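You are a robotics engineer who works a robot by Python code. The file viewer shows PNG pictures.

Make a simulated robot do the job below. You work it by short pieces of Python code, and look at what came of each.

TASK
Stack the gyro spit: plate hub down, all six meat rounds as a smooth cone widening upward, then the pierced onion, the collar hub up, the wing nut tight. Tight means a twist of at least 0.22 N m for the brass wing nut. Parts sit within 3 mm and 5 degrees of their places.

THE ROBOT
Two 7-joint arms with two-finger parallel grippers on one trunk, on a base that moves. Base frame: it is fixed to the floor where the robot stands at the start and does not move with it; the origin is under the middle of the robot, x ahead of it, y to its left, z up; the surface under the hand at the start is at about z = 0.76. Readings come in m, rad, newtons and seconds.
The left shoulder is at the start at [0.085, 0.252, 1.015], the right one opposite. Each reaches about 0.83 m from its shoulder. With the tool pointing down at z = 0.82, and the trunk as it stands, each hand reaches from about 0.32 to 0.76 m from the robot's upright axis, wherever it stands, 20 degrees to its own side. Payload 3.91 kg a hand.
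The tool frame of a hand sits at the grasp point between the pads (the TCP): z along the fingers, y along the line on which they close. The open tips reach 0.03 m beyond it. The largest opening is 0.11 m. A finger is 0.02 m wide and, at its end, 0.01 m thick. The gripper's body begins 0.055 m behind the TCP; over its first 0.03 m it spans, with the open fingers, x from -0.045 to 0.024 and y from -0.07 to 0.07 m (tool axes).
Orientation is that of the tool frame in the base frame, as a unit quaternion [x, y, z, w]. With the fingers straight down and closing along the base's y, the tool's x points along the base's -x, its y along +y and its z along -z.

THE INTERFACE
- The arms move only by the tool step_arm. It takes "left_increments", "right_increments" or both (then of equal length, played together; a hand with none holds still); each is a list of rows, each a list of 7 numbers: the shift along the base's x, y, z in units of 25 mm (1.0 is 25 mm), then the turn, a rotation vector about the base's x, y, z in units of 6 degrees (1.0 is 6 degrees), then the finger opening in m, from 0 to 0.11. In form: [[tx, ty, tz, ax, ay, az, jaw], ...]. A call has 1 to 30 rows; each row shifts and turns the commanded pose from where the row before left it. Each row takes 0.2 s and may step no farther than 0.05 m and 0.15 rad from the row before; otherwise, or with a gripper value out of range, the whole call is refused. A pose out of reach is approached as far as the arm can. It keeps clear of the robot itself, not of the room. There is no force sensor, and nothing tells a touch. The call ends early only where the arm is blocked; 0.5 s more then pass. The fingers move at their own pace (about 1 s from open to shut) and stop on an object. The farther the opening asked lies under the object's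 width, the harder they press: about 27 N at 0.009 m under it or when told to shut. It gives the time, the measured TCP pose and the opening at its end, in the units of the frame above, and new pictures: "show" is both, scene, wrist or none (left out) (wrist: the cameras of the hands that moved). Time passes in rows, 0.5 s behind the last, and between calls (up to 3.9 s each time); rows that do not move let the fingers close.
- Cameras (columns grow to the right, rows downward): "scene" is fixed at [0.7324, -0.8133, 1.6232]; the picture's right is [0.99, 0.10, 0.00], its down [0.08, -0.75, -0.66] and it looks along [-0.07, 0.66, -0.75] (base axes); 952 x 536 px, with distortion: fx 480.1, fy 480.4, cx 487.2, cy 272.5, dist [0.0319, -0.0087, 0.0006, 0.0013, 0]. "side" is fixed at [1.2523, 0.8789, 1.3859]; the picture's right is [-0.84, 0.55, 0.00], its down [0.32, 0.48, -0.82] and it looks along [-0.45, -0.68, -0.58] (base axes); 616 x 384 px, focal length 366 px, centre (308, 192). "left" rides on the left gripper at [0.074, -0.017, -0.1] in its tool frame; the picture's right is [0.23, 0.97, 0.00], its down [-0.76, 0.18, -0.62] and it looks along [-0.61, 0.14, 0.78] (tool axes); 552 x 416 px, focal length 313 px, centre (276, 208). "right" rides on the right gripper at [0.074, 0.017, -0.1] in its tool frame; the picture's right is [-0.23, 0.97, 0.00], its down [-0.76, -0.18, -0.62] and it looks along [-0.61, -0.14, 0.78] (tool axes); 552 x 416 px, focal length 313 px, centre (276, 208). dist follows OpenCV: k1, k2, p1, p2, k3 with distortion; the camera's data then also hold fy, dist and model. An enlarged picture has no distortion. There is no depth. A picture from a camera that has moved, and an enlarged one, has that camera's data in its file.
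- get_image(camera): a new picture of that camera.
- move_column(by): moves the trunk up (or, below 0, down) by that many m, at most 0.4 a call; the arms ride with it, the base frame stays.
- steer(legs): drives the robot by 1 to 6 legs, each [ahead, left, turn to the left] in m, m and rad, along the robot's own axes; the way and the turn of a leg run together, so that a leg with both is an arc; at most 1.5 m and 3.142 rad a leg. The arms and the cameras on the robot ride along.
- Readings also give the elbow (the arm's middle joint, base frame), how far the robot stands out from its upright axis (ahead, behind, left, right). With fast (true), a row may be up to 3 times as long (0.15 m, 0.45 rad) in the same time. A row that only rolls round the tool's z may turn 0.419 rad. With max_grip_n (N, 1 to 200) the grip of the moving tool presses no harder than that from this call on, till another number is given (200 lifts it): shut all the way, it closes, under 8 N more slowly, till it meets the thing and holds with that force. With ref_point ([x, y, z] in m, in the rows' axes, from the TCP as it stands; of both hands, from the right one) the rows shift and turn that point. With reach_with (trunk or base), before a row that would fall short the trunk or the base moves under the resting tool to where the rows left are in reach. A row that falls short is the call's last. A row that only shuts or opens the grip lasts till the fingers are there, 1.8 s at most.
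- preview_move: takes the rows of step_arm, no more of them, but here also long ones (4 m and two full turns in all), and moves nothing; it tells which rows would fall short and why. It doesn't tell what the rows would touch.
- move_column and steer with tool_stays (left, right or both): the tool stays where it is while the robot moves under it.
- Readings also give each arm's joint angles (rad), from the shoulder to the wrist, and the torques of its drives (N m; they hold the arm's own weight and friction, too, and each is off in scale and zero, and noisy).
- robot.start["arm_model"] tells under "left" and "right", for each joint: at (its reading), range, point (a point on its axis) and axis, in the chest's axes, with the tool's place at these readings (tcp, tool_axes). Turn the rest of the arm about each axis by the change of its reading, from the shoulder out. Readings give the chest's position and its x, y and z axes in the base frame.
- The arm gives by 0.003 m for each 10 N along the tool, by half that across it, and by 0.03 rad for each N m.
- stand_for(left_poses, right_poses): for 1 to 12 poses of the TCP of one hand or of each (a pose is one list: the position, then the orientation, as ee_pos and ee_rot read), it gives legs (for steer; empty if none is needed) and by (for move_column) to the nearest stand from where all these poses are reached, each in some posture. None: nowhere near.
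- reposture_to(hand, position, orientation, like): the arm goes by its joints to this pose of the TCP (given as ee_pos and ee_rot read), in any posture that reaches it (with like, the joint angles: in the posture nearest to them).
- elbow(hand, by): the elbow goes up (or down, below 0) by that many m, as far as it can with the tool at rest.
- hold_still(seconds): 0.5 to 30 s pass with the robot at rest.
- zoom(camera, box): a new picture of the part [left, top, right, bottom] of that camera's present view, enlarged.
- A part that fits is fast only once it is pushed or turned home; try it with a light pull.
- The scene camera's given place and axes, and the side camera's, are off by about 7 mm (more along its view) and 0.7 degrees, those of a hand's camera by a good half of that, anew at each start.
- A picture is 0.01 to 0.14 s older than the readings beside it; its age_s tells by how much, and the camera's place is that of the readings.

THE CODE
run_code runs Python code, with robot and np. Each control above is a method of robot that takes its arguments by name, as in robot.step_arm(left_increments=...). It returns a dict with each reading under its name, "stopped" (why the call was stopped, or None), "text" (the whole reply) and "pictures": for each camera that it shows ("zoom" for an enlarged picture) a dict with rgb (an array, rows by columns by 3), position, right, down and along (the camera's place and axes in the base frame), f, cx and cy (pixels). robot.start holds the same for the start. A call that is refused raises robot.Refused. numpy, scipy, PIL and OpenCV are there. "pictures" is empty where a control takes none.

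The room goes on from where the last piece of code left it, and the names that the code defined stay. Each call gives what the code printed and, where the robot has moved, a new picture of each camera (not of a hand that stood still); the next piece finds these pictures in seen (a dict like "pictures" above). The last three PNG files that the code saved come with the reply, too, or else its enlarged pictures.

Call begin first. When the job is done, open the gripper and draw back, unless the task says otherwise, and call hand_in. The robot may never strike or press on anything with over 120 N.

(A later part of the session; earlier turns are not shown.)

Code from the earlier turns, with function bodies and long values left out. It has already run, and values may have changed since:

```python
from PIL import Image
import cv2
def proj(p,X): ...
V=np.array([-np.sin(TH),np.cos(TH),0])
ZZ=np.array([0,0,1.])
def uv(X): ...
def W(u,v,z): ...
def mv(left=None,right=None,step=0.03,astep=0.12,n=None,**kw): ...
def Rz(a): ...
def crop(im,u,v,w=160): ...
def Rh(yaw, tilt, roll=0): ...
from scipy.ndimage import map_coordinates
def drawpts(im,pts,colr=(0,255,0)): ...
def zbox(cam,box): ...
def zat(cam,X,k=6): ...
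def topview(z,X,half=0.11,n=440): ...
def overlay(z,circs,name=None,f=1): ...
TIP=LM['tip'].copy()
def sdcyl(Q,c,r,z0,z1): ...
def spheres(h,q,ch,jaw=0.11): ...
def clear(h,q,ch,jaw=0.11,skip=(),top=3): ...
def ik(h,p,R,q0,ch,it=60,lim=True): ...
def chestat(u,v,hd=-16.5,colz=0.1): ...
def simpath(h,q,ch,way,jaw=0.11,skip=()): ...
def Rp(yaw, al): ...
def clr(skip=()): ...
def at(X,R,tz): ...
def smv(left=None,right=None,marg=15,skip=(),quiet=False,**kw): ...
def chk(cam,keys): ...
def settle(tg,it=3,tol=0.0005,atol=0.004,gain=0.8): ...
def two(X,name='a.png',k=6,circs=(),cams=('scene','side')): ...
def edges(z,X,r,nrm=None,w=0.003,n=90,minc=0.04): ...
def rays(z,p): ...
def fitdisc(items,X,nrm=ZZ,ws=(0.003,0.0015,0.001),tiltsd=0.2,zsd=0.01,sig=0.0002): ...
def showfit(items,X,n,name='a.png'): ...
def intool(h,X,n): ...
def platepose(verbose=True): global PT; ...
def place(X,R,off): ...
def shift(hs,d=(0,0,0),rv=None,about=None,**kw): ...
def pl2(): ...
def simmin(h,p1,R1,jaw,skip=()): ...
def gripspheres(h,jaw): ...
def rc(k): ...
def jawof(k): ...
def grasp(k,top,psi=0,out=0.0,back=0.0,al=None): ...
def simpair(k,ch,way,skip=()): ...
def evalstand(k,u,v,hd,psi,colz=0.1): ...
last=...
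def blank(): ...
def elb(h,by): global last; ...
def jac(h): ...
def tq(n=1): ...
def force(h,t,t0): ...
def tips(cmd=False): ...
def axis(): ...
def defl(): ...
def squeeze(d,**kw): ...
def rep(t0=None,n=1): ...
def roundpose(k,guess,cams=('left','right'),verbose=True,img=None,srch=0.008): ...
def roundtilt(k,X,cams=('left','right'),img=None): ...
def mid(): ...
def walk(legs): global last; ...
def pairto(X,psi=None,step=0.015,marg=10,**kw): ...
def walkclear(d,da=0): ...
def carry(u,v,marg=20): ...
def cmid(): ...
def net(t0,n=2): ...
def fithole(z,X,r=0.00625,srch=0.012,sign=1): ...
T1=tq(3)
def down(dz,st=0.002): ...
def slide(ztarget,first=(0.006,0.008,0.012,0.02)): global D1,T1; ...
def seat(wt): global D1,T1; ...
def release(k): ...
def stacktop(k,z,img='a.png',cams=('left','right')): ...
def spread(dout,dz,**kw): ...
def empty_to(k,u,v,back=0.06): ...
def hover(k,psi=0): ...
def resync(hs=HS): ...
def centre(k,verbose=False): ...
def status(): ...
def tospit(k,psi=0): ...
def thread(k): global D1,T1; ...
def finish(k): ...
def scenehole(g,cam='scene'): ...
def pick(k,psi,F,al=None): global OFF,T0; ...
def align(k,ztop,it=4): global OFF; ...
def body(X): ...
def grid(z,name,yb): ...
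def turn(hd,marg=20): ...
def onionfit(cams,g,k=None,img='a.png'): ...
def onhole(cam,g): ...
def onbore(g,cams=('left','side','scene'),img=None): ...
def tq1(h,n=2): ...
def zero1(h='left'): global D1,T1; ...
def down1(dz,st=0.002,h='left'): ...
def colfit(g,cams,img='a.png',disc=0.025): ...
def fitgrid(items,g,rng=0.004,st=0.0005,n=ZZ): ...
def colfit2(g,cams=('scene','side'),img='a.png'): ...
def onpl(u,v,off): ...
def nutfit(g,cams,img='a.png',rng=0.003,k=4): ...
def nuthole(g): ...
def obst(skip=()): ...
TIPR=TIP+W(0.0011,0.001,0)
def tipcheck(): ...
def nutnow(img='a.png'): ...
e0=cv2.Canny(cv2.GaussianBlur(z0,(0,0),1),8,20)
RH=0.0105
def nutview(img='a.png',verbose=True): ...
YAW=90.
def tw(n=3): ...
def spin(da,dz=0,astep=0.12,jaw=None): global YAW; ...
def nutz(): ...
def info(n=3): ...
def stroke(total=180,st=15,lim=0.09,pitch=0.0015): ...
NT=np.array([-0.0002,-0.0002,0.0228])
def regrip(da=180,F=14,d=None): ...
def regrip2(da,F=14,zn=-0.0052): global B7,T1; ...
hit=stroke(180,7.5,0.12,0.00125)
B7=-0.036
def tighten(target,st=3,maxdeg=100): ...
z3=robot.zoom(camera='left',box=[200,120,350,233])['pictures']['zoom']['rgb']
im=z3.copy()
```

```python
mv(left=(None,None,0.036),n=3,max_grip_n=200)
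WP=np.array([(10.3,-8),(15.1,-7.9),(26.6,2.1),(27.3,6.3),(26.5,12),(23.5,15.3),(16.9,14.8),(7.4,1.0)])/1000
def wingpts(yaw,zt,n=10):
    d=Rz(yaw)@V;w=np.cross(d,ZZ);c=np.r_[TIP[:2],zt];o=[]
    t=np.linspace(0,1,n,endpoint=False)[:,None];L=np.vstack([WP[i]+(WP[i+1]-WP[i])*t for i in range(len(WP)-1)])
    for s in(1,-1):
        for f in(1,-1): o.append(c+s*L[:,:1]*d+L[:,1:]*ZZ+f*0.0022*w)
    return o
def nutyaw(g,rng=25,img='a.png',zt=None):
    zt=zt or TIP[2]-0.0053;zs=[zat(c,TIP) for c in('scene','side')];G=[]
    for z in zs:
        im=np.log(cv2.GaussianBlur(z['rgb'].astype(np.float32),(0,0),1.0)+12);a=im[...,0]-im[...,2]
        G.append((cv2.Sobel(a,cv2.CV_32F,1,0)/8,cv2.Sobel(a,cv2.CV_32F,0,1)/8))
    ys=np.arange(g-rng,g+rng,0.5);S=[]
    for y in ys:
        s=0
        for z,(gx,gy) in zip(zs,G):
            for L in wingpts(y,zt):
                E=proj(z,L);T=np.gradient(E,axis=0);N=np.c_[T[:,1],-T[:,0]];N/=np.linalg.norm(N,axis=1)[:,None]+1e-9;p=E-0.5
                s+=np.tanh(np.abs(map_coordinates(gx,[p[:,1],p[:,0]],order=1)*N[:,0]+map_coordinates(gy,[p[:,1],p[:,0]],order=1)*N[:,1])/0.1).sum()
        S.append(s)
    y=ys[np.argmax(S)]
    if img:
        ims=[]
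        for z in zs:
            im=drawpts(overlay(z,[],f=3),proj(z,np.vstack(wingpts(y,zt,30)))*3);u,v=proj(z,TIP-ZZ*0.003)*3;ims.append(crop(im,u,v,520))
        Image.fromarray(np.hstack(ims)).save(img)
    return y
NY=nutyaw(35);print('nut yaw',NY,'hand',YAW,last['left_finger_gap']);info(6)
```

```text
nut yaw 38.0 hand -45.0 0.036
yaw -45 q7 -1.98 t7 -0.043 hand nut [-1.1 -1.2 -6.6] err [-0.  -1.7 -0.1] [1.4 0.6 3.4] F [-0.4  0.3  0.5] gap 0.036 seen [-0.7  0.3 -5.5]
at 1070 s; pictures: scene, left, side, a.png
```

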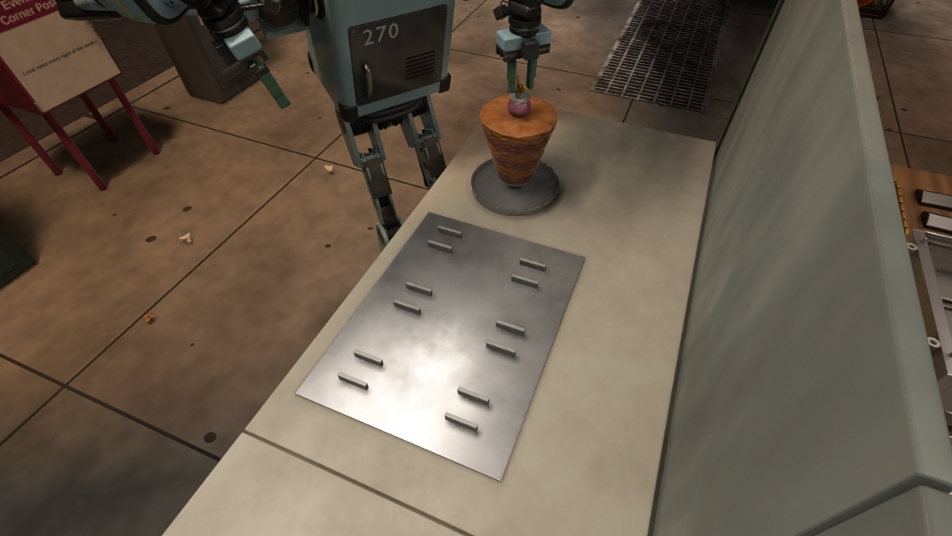

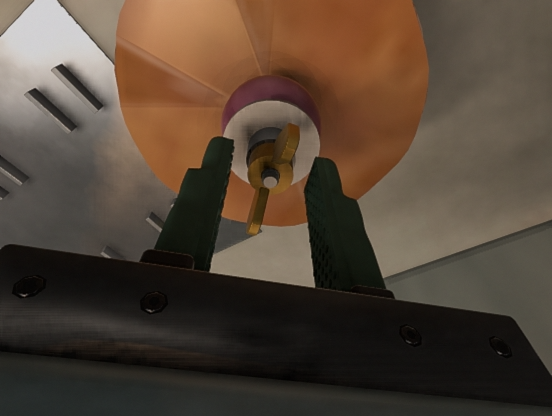

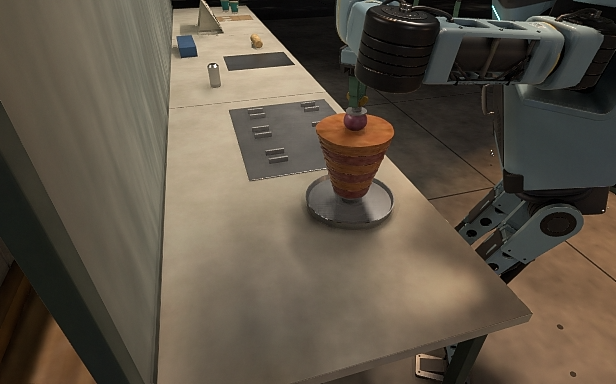

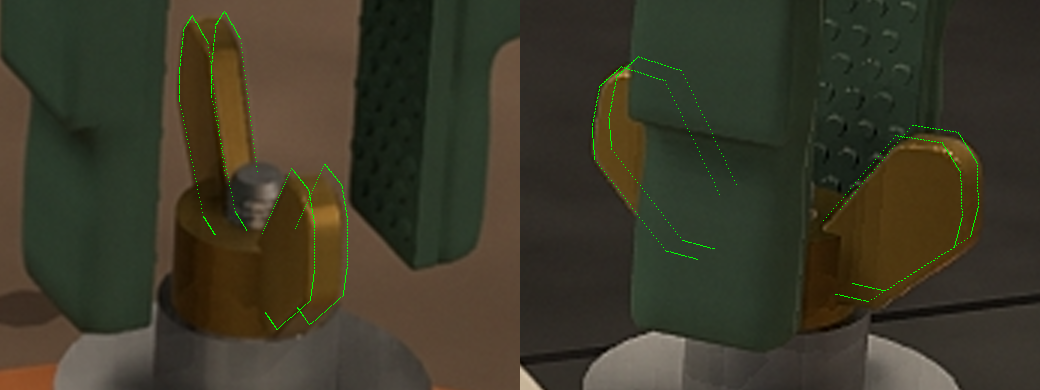

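```python
shift(['left'],ZZ*0.034,step=0.008);spin(NY+90-YAW,0,0.25);resync(('left',))
R=Rh(YAW,0);tg=place(np.r_[TIPR[:2],TIP[2]+0.028],R,NT);mv(left=tg)
print(last['left_finger_gap'],nutyaw(NY))
T1=tq1('left',3)
shift(['left'],-ZZ*0.0335,step=0.005);info(4)
fr=[]
while YAW>NY+50:
    spin(-5);fr.append(tw(2))
print('free turning',np.round(fr,3),np.mean(fr));B7=float(np.mean(fr))
for i in range(16):
    spin(-2);t=B7-tw(3);print('%.0f:%.2f'%(YAW,t),last['left_finger_gap'],end='; ')
    if t>0.1: break
print();info(4);print('nut yaw',nutyaw(NY))
```

```text
0.036 38.0
yaw 128 q7 1.01 t7 -0.025 hand nut [ 1.2  0.8 -4.7] err [1.3 0.3 0.8] [ 2.2 -3.9 -1. ] F [-0.2  0.5  0.2] gap 0.036 seen [-0.4 -0.  -5.1]
free turning [-0.05  -0.04  -0.03   0.    -0.045 -0.025 -0.02  -0.03 ] -0.03
86:0.00 0.036; 84:0.02 0.036; 82:0.02 0.036; 80:0.01 0.036; 78:0.00 0.036; 76:-0.01 0.036; 74:-0.01 0.036; 72:0.08 0.0367; 70:0.25 0.0364; 
yaw 70 q7 0.02 t7 -0.220 hand nut [-0.2 -0.4 -4.9] err [-0.3 -0.3  0.6] [-2.7 -3.6  6.1] F [-0.2  0.5  0.1] gap 0.0364 seen [-0.3  0.6 -5.3]
nut yaw 37.0
at 1098 s; pictures: scene, left, side, a.png
```

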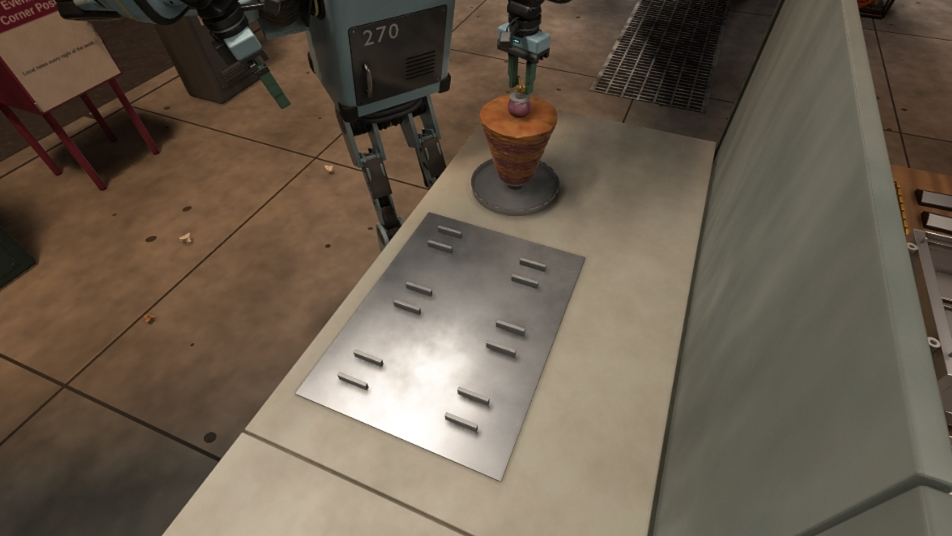

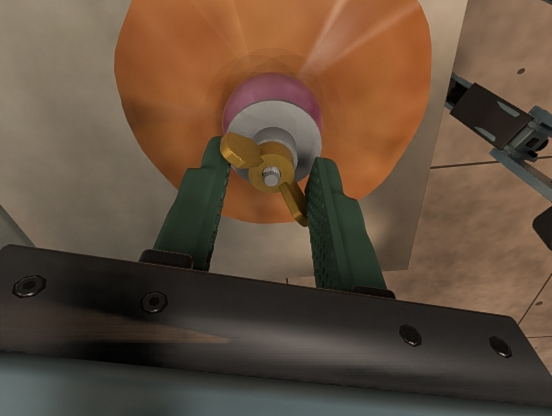

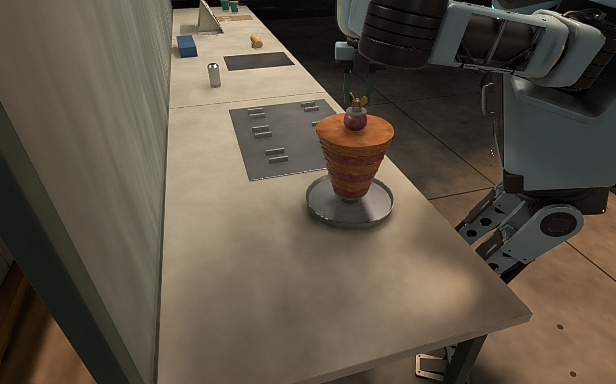

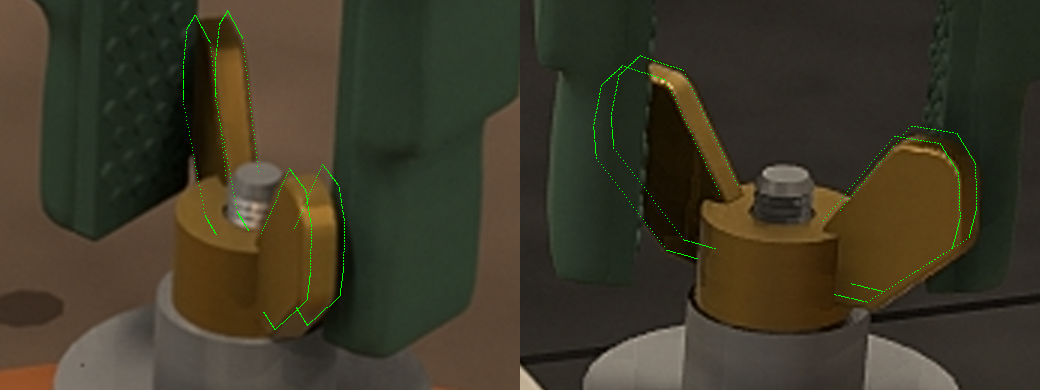

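```python
h=[]
for i in range(18):
    spin(-2.5,-0.00001);o=[B7-last['left_joint torques'][6]]
    for j in range(2): mv(left=(None,));o.append(B7-last['left_joint torques'][6])
    NY=nutyaw(NY,8,None);h.append(np.mean(o))
    print('hand %.1f nut %.1f'%(YAW,NY),np.round(o,2),'mean %.3f'%h[-1],'gap',last['left_finger_gap'])
    if len(h)>1 and np.mean(h[-2:])>0.325 or h[-1]>0.42 or abs(last['left_finger_gap']-0.036)>0.004: break
info(2);nutyaw(NY,8)
```

```text
hand 67.5 nut 34.5 [0.3  0.26 0.22] mean 0.260 gap 0.0364
hand 65.0 nut 32.5 [0.3  0.28 0.24] mean 0.273 gap 0.0364
hand 62.5 nut 30.0 [0.3  0.27 0.24] mean 0.270 gap 0.0366
hand 60.0 nut 27.5 [0.32 0.28 0.24] mean 0.280 gap 0.0367
hand 57.5 nut 24.0 [0.32 0.27 0.24] mean 0.277 gap 0.0367
hand 55.0 nut 22.5 [0.33 0.27 0.25] mean 0.283 gap 0.0367
hand 52.5 nut 19.0 [0.35 0.29 0.27] mean 0.303 gap 0.0367
hand 50.0 nut 17.5 [0.29 0.29 0.28] mean 0.287 gap 0.0367
hand 47.5 nut 15.0 [0.37 0.29 0.26] mean 0.307 gap 0.0367
hand 45.0 nut 12.0 [0.34 0.3  0.26] mean 0.300 gap 0.0367
hand 42.5 nut 10.5 [0.35 0.3  0.27] mean 0.307 gap 0.037
hand 40.0 nut 8.0 [0.38 0.32 0.26] mean 0.320 gap 0.0373
hand 37.5 nut 5.5 [0.38 0.31 0.27] mean 0.320 gap 0.0372
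hand 35.0 nut 1.5 [0.18 0.26 0.22] mean 0.220 gap 0.0372
hand 32.5 nut -0.5 [0.4  0.33 0.3 ] mean 0.343 gap 0.0372
hand 30.0 nut -3.0 [0.4  0.32 0.29] mean 0.337 gap 0.0372
yaw 30 q7 -0.68 t7 -0.305 hand nut [-0.4 -0.9 -5. ] err [-0.5 -0.7  0.7] [-0.9  7.9  6.9] F [2.4 1.9 0.3] gap 0.0372 seen [ 0.3  0.2 -5.5]
at 1116 s; pictures: scene, left, side, a.png
```

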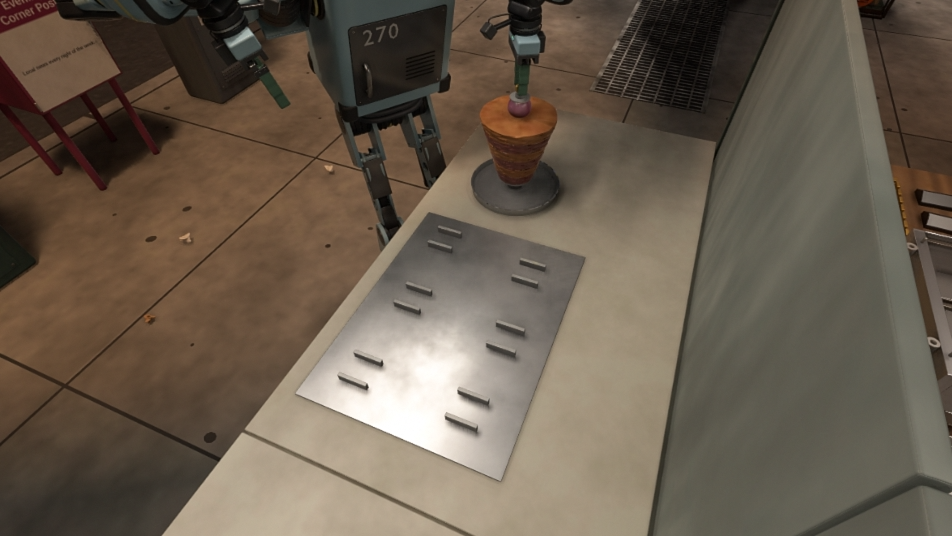

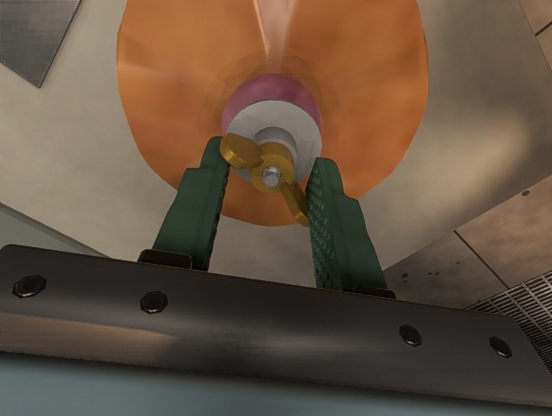

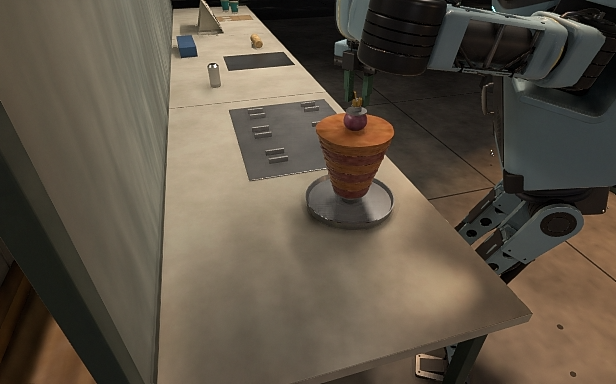

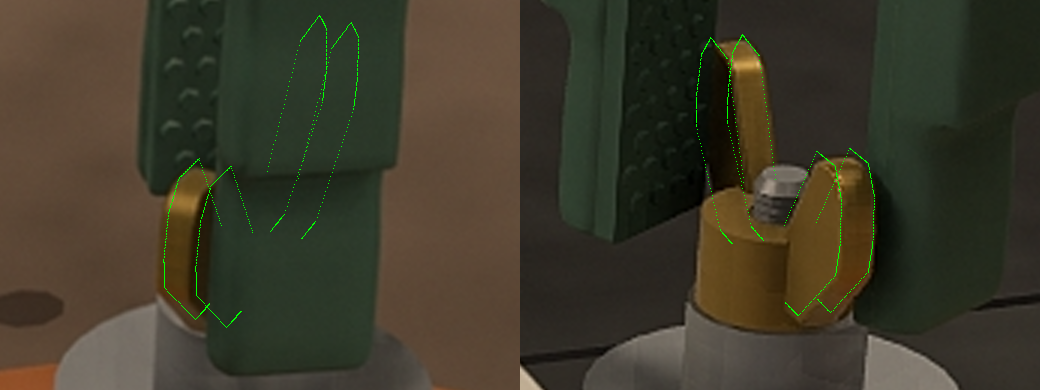

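```python
spin(30,0,0.08);mv(left=(None,None,0.08),n=2);shift(['left'],ZZ*0.06,step=0.012)
smv(left=(W(0.66,0.70,1.16),Rh(70,0),0.11),step=0.025)
carry(0.04,0.55);smv(right=(None,None,0.11),quiet=True)
last=robot.hold_still(seconds=3)
print('nut yaw',nutyaw(NY,12,None))
z=[zat(c,TIP-ZZ*0.01) for c in('scene','side')]
Xn=fitgrid([(z_,r,h) for z_ in z for r,h in((RH,0),(RH,-0.012))],TIP-ZZ*0.0055,0.002);print('nut',uv(Xn-TIP)*1000)
Xc=fitgrid([(z_,r,h) for z_ in z for r,h in((0.025,-0.012),(0.025,-0.015))],TIP-ZZ*0.0175,0.002);print('collar',uv(Xc-TIP)*1000)
stacktop('B',0.988,'c.png',('scene','side'))
two(TIP-ZZ*0.035,'b.png',6)
a=zbox('side',[275,80,440,240])['rgb'];b=zbox('scene',[440,70,600,225])['rgb']
Image.fromarray(np.hstack([cv2.resize(a[:,90:-90],None,fx=537/384,fy=537/384,interpolation=cv2.INTER_CUBIC)[:537],b[:,200:-200]])).save('a.png')
```

```text
left [0.66   0.6993 1.1604] [-0.2 -0.6  0.4] [-5.4  1.8 -0.2] [2.283, 1.508, -1.566, 2.253, -1.26, 1.883, -0.522] [(209, 'sB', 'finger'), (236, 'sC', 'finger'), (239, 'onion', 'finger')]
 walk clearance (191, 'sB', 'finger')
base uv [0.0382 0.5496] -34.38 None t 1124.6
nut yaw -3.5
nut [ 0.0675  0.1243 -5.4   ]
collar [ -0.8132   0.2806 -18.1   ]
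  top [0.6027 0.4455 0.9879] n [-0.0006 -0.0005  1.    ] 0.72
at 1128 s; pictures: scene, right, left, side, c.png, b.png, a.png
```

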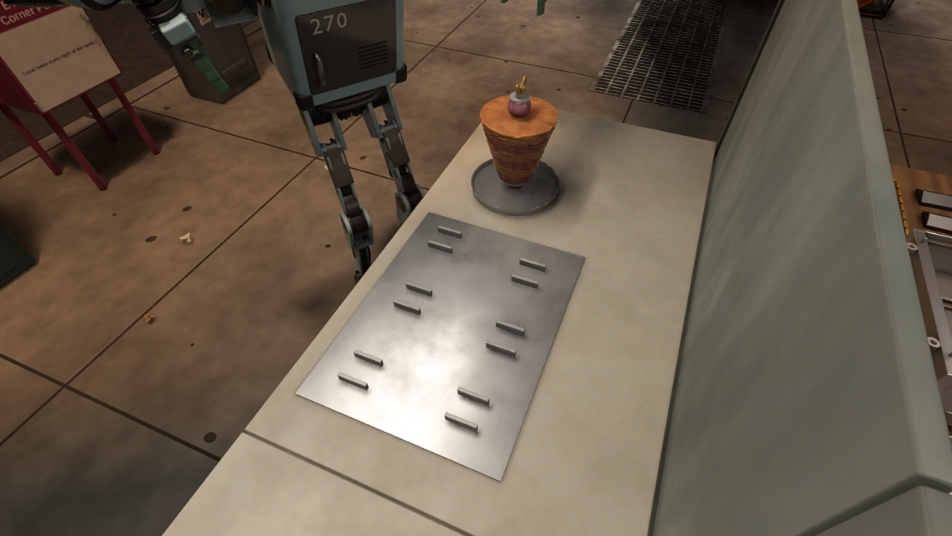

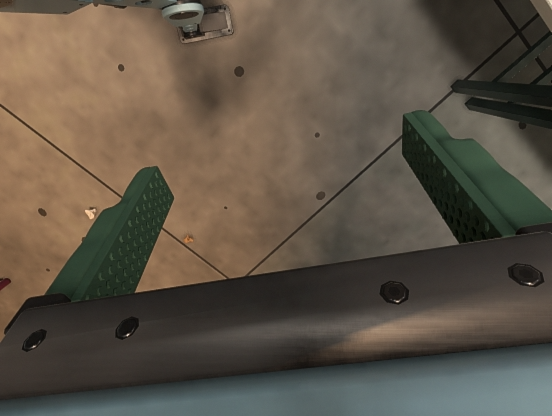

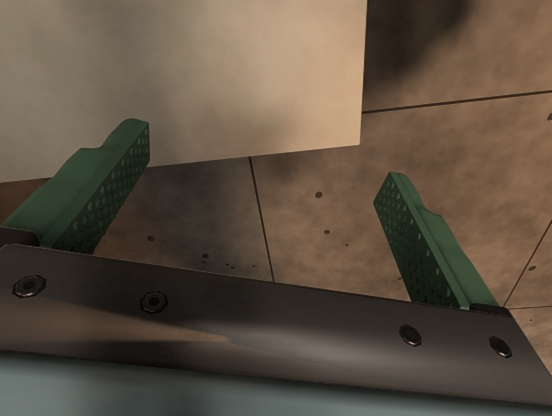

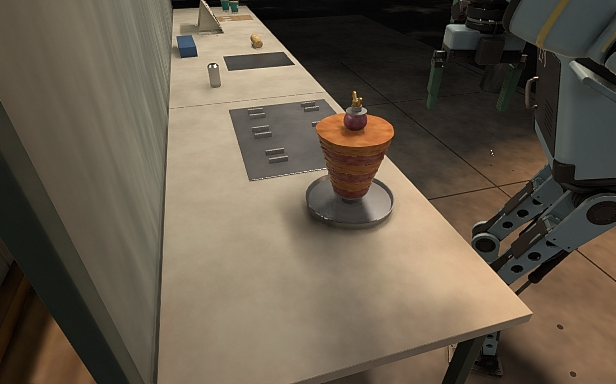

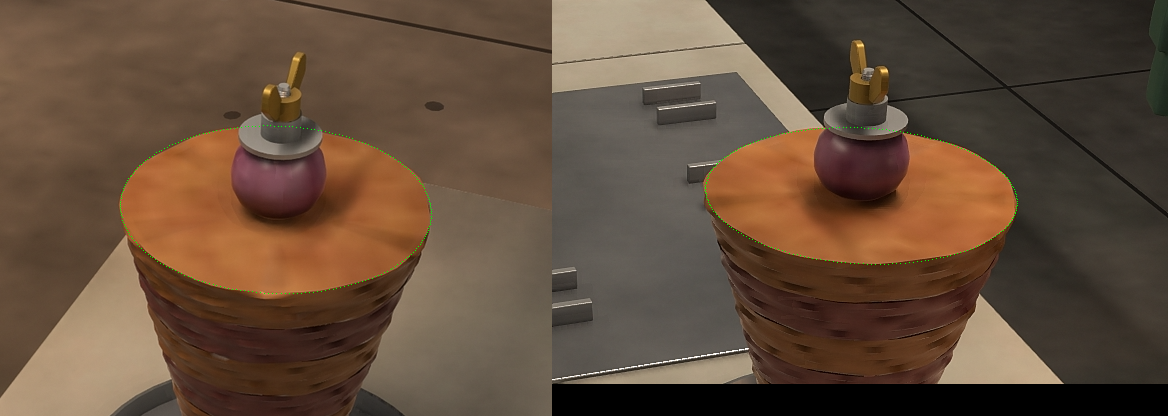

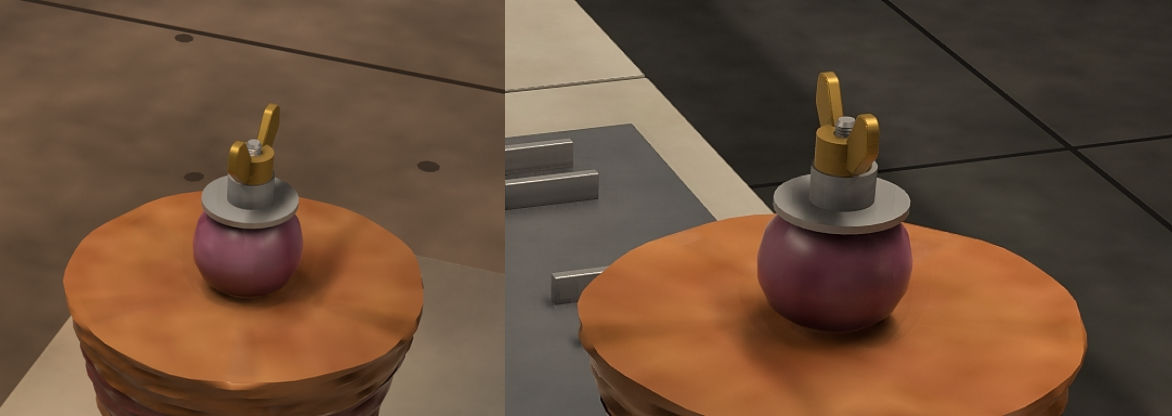

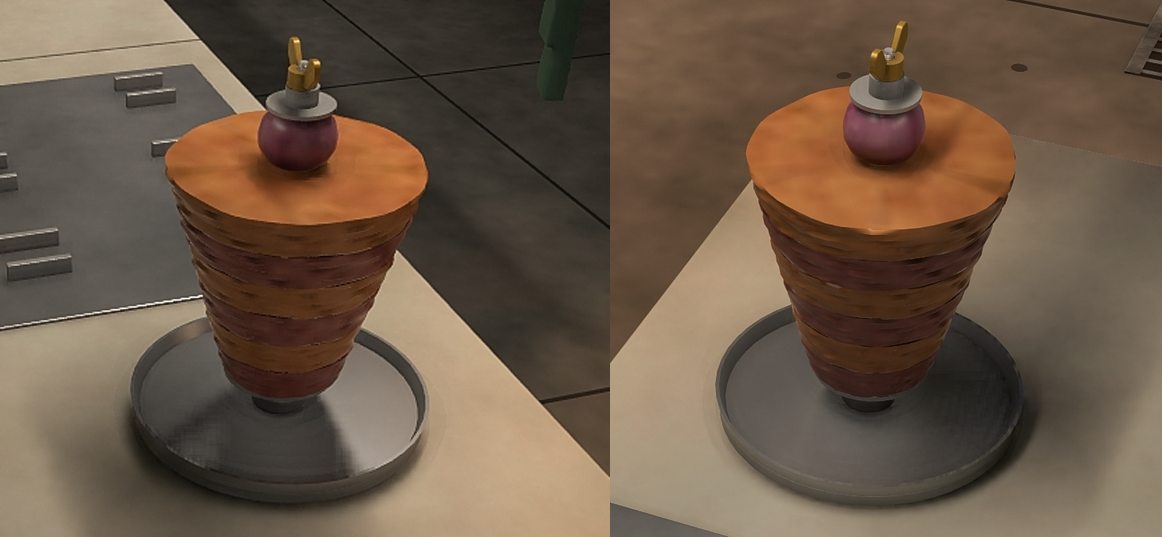

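Request:
hand_in()

```text
Handed in.
```

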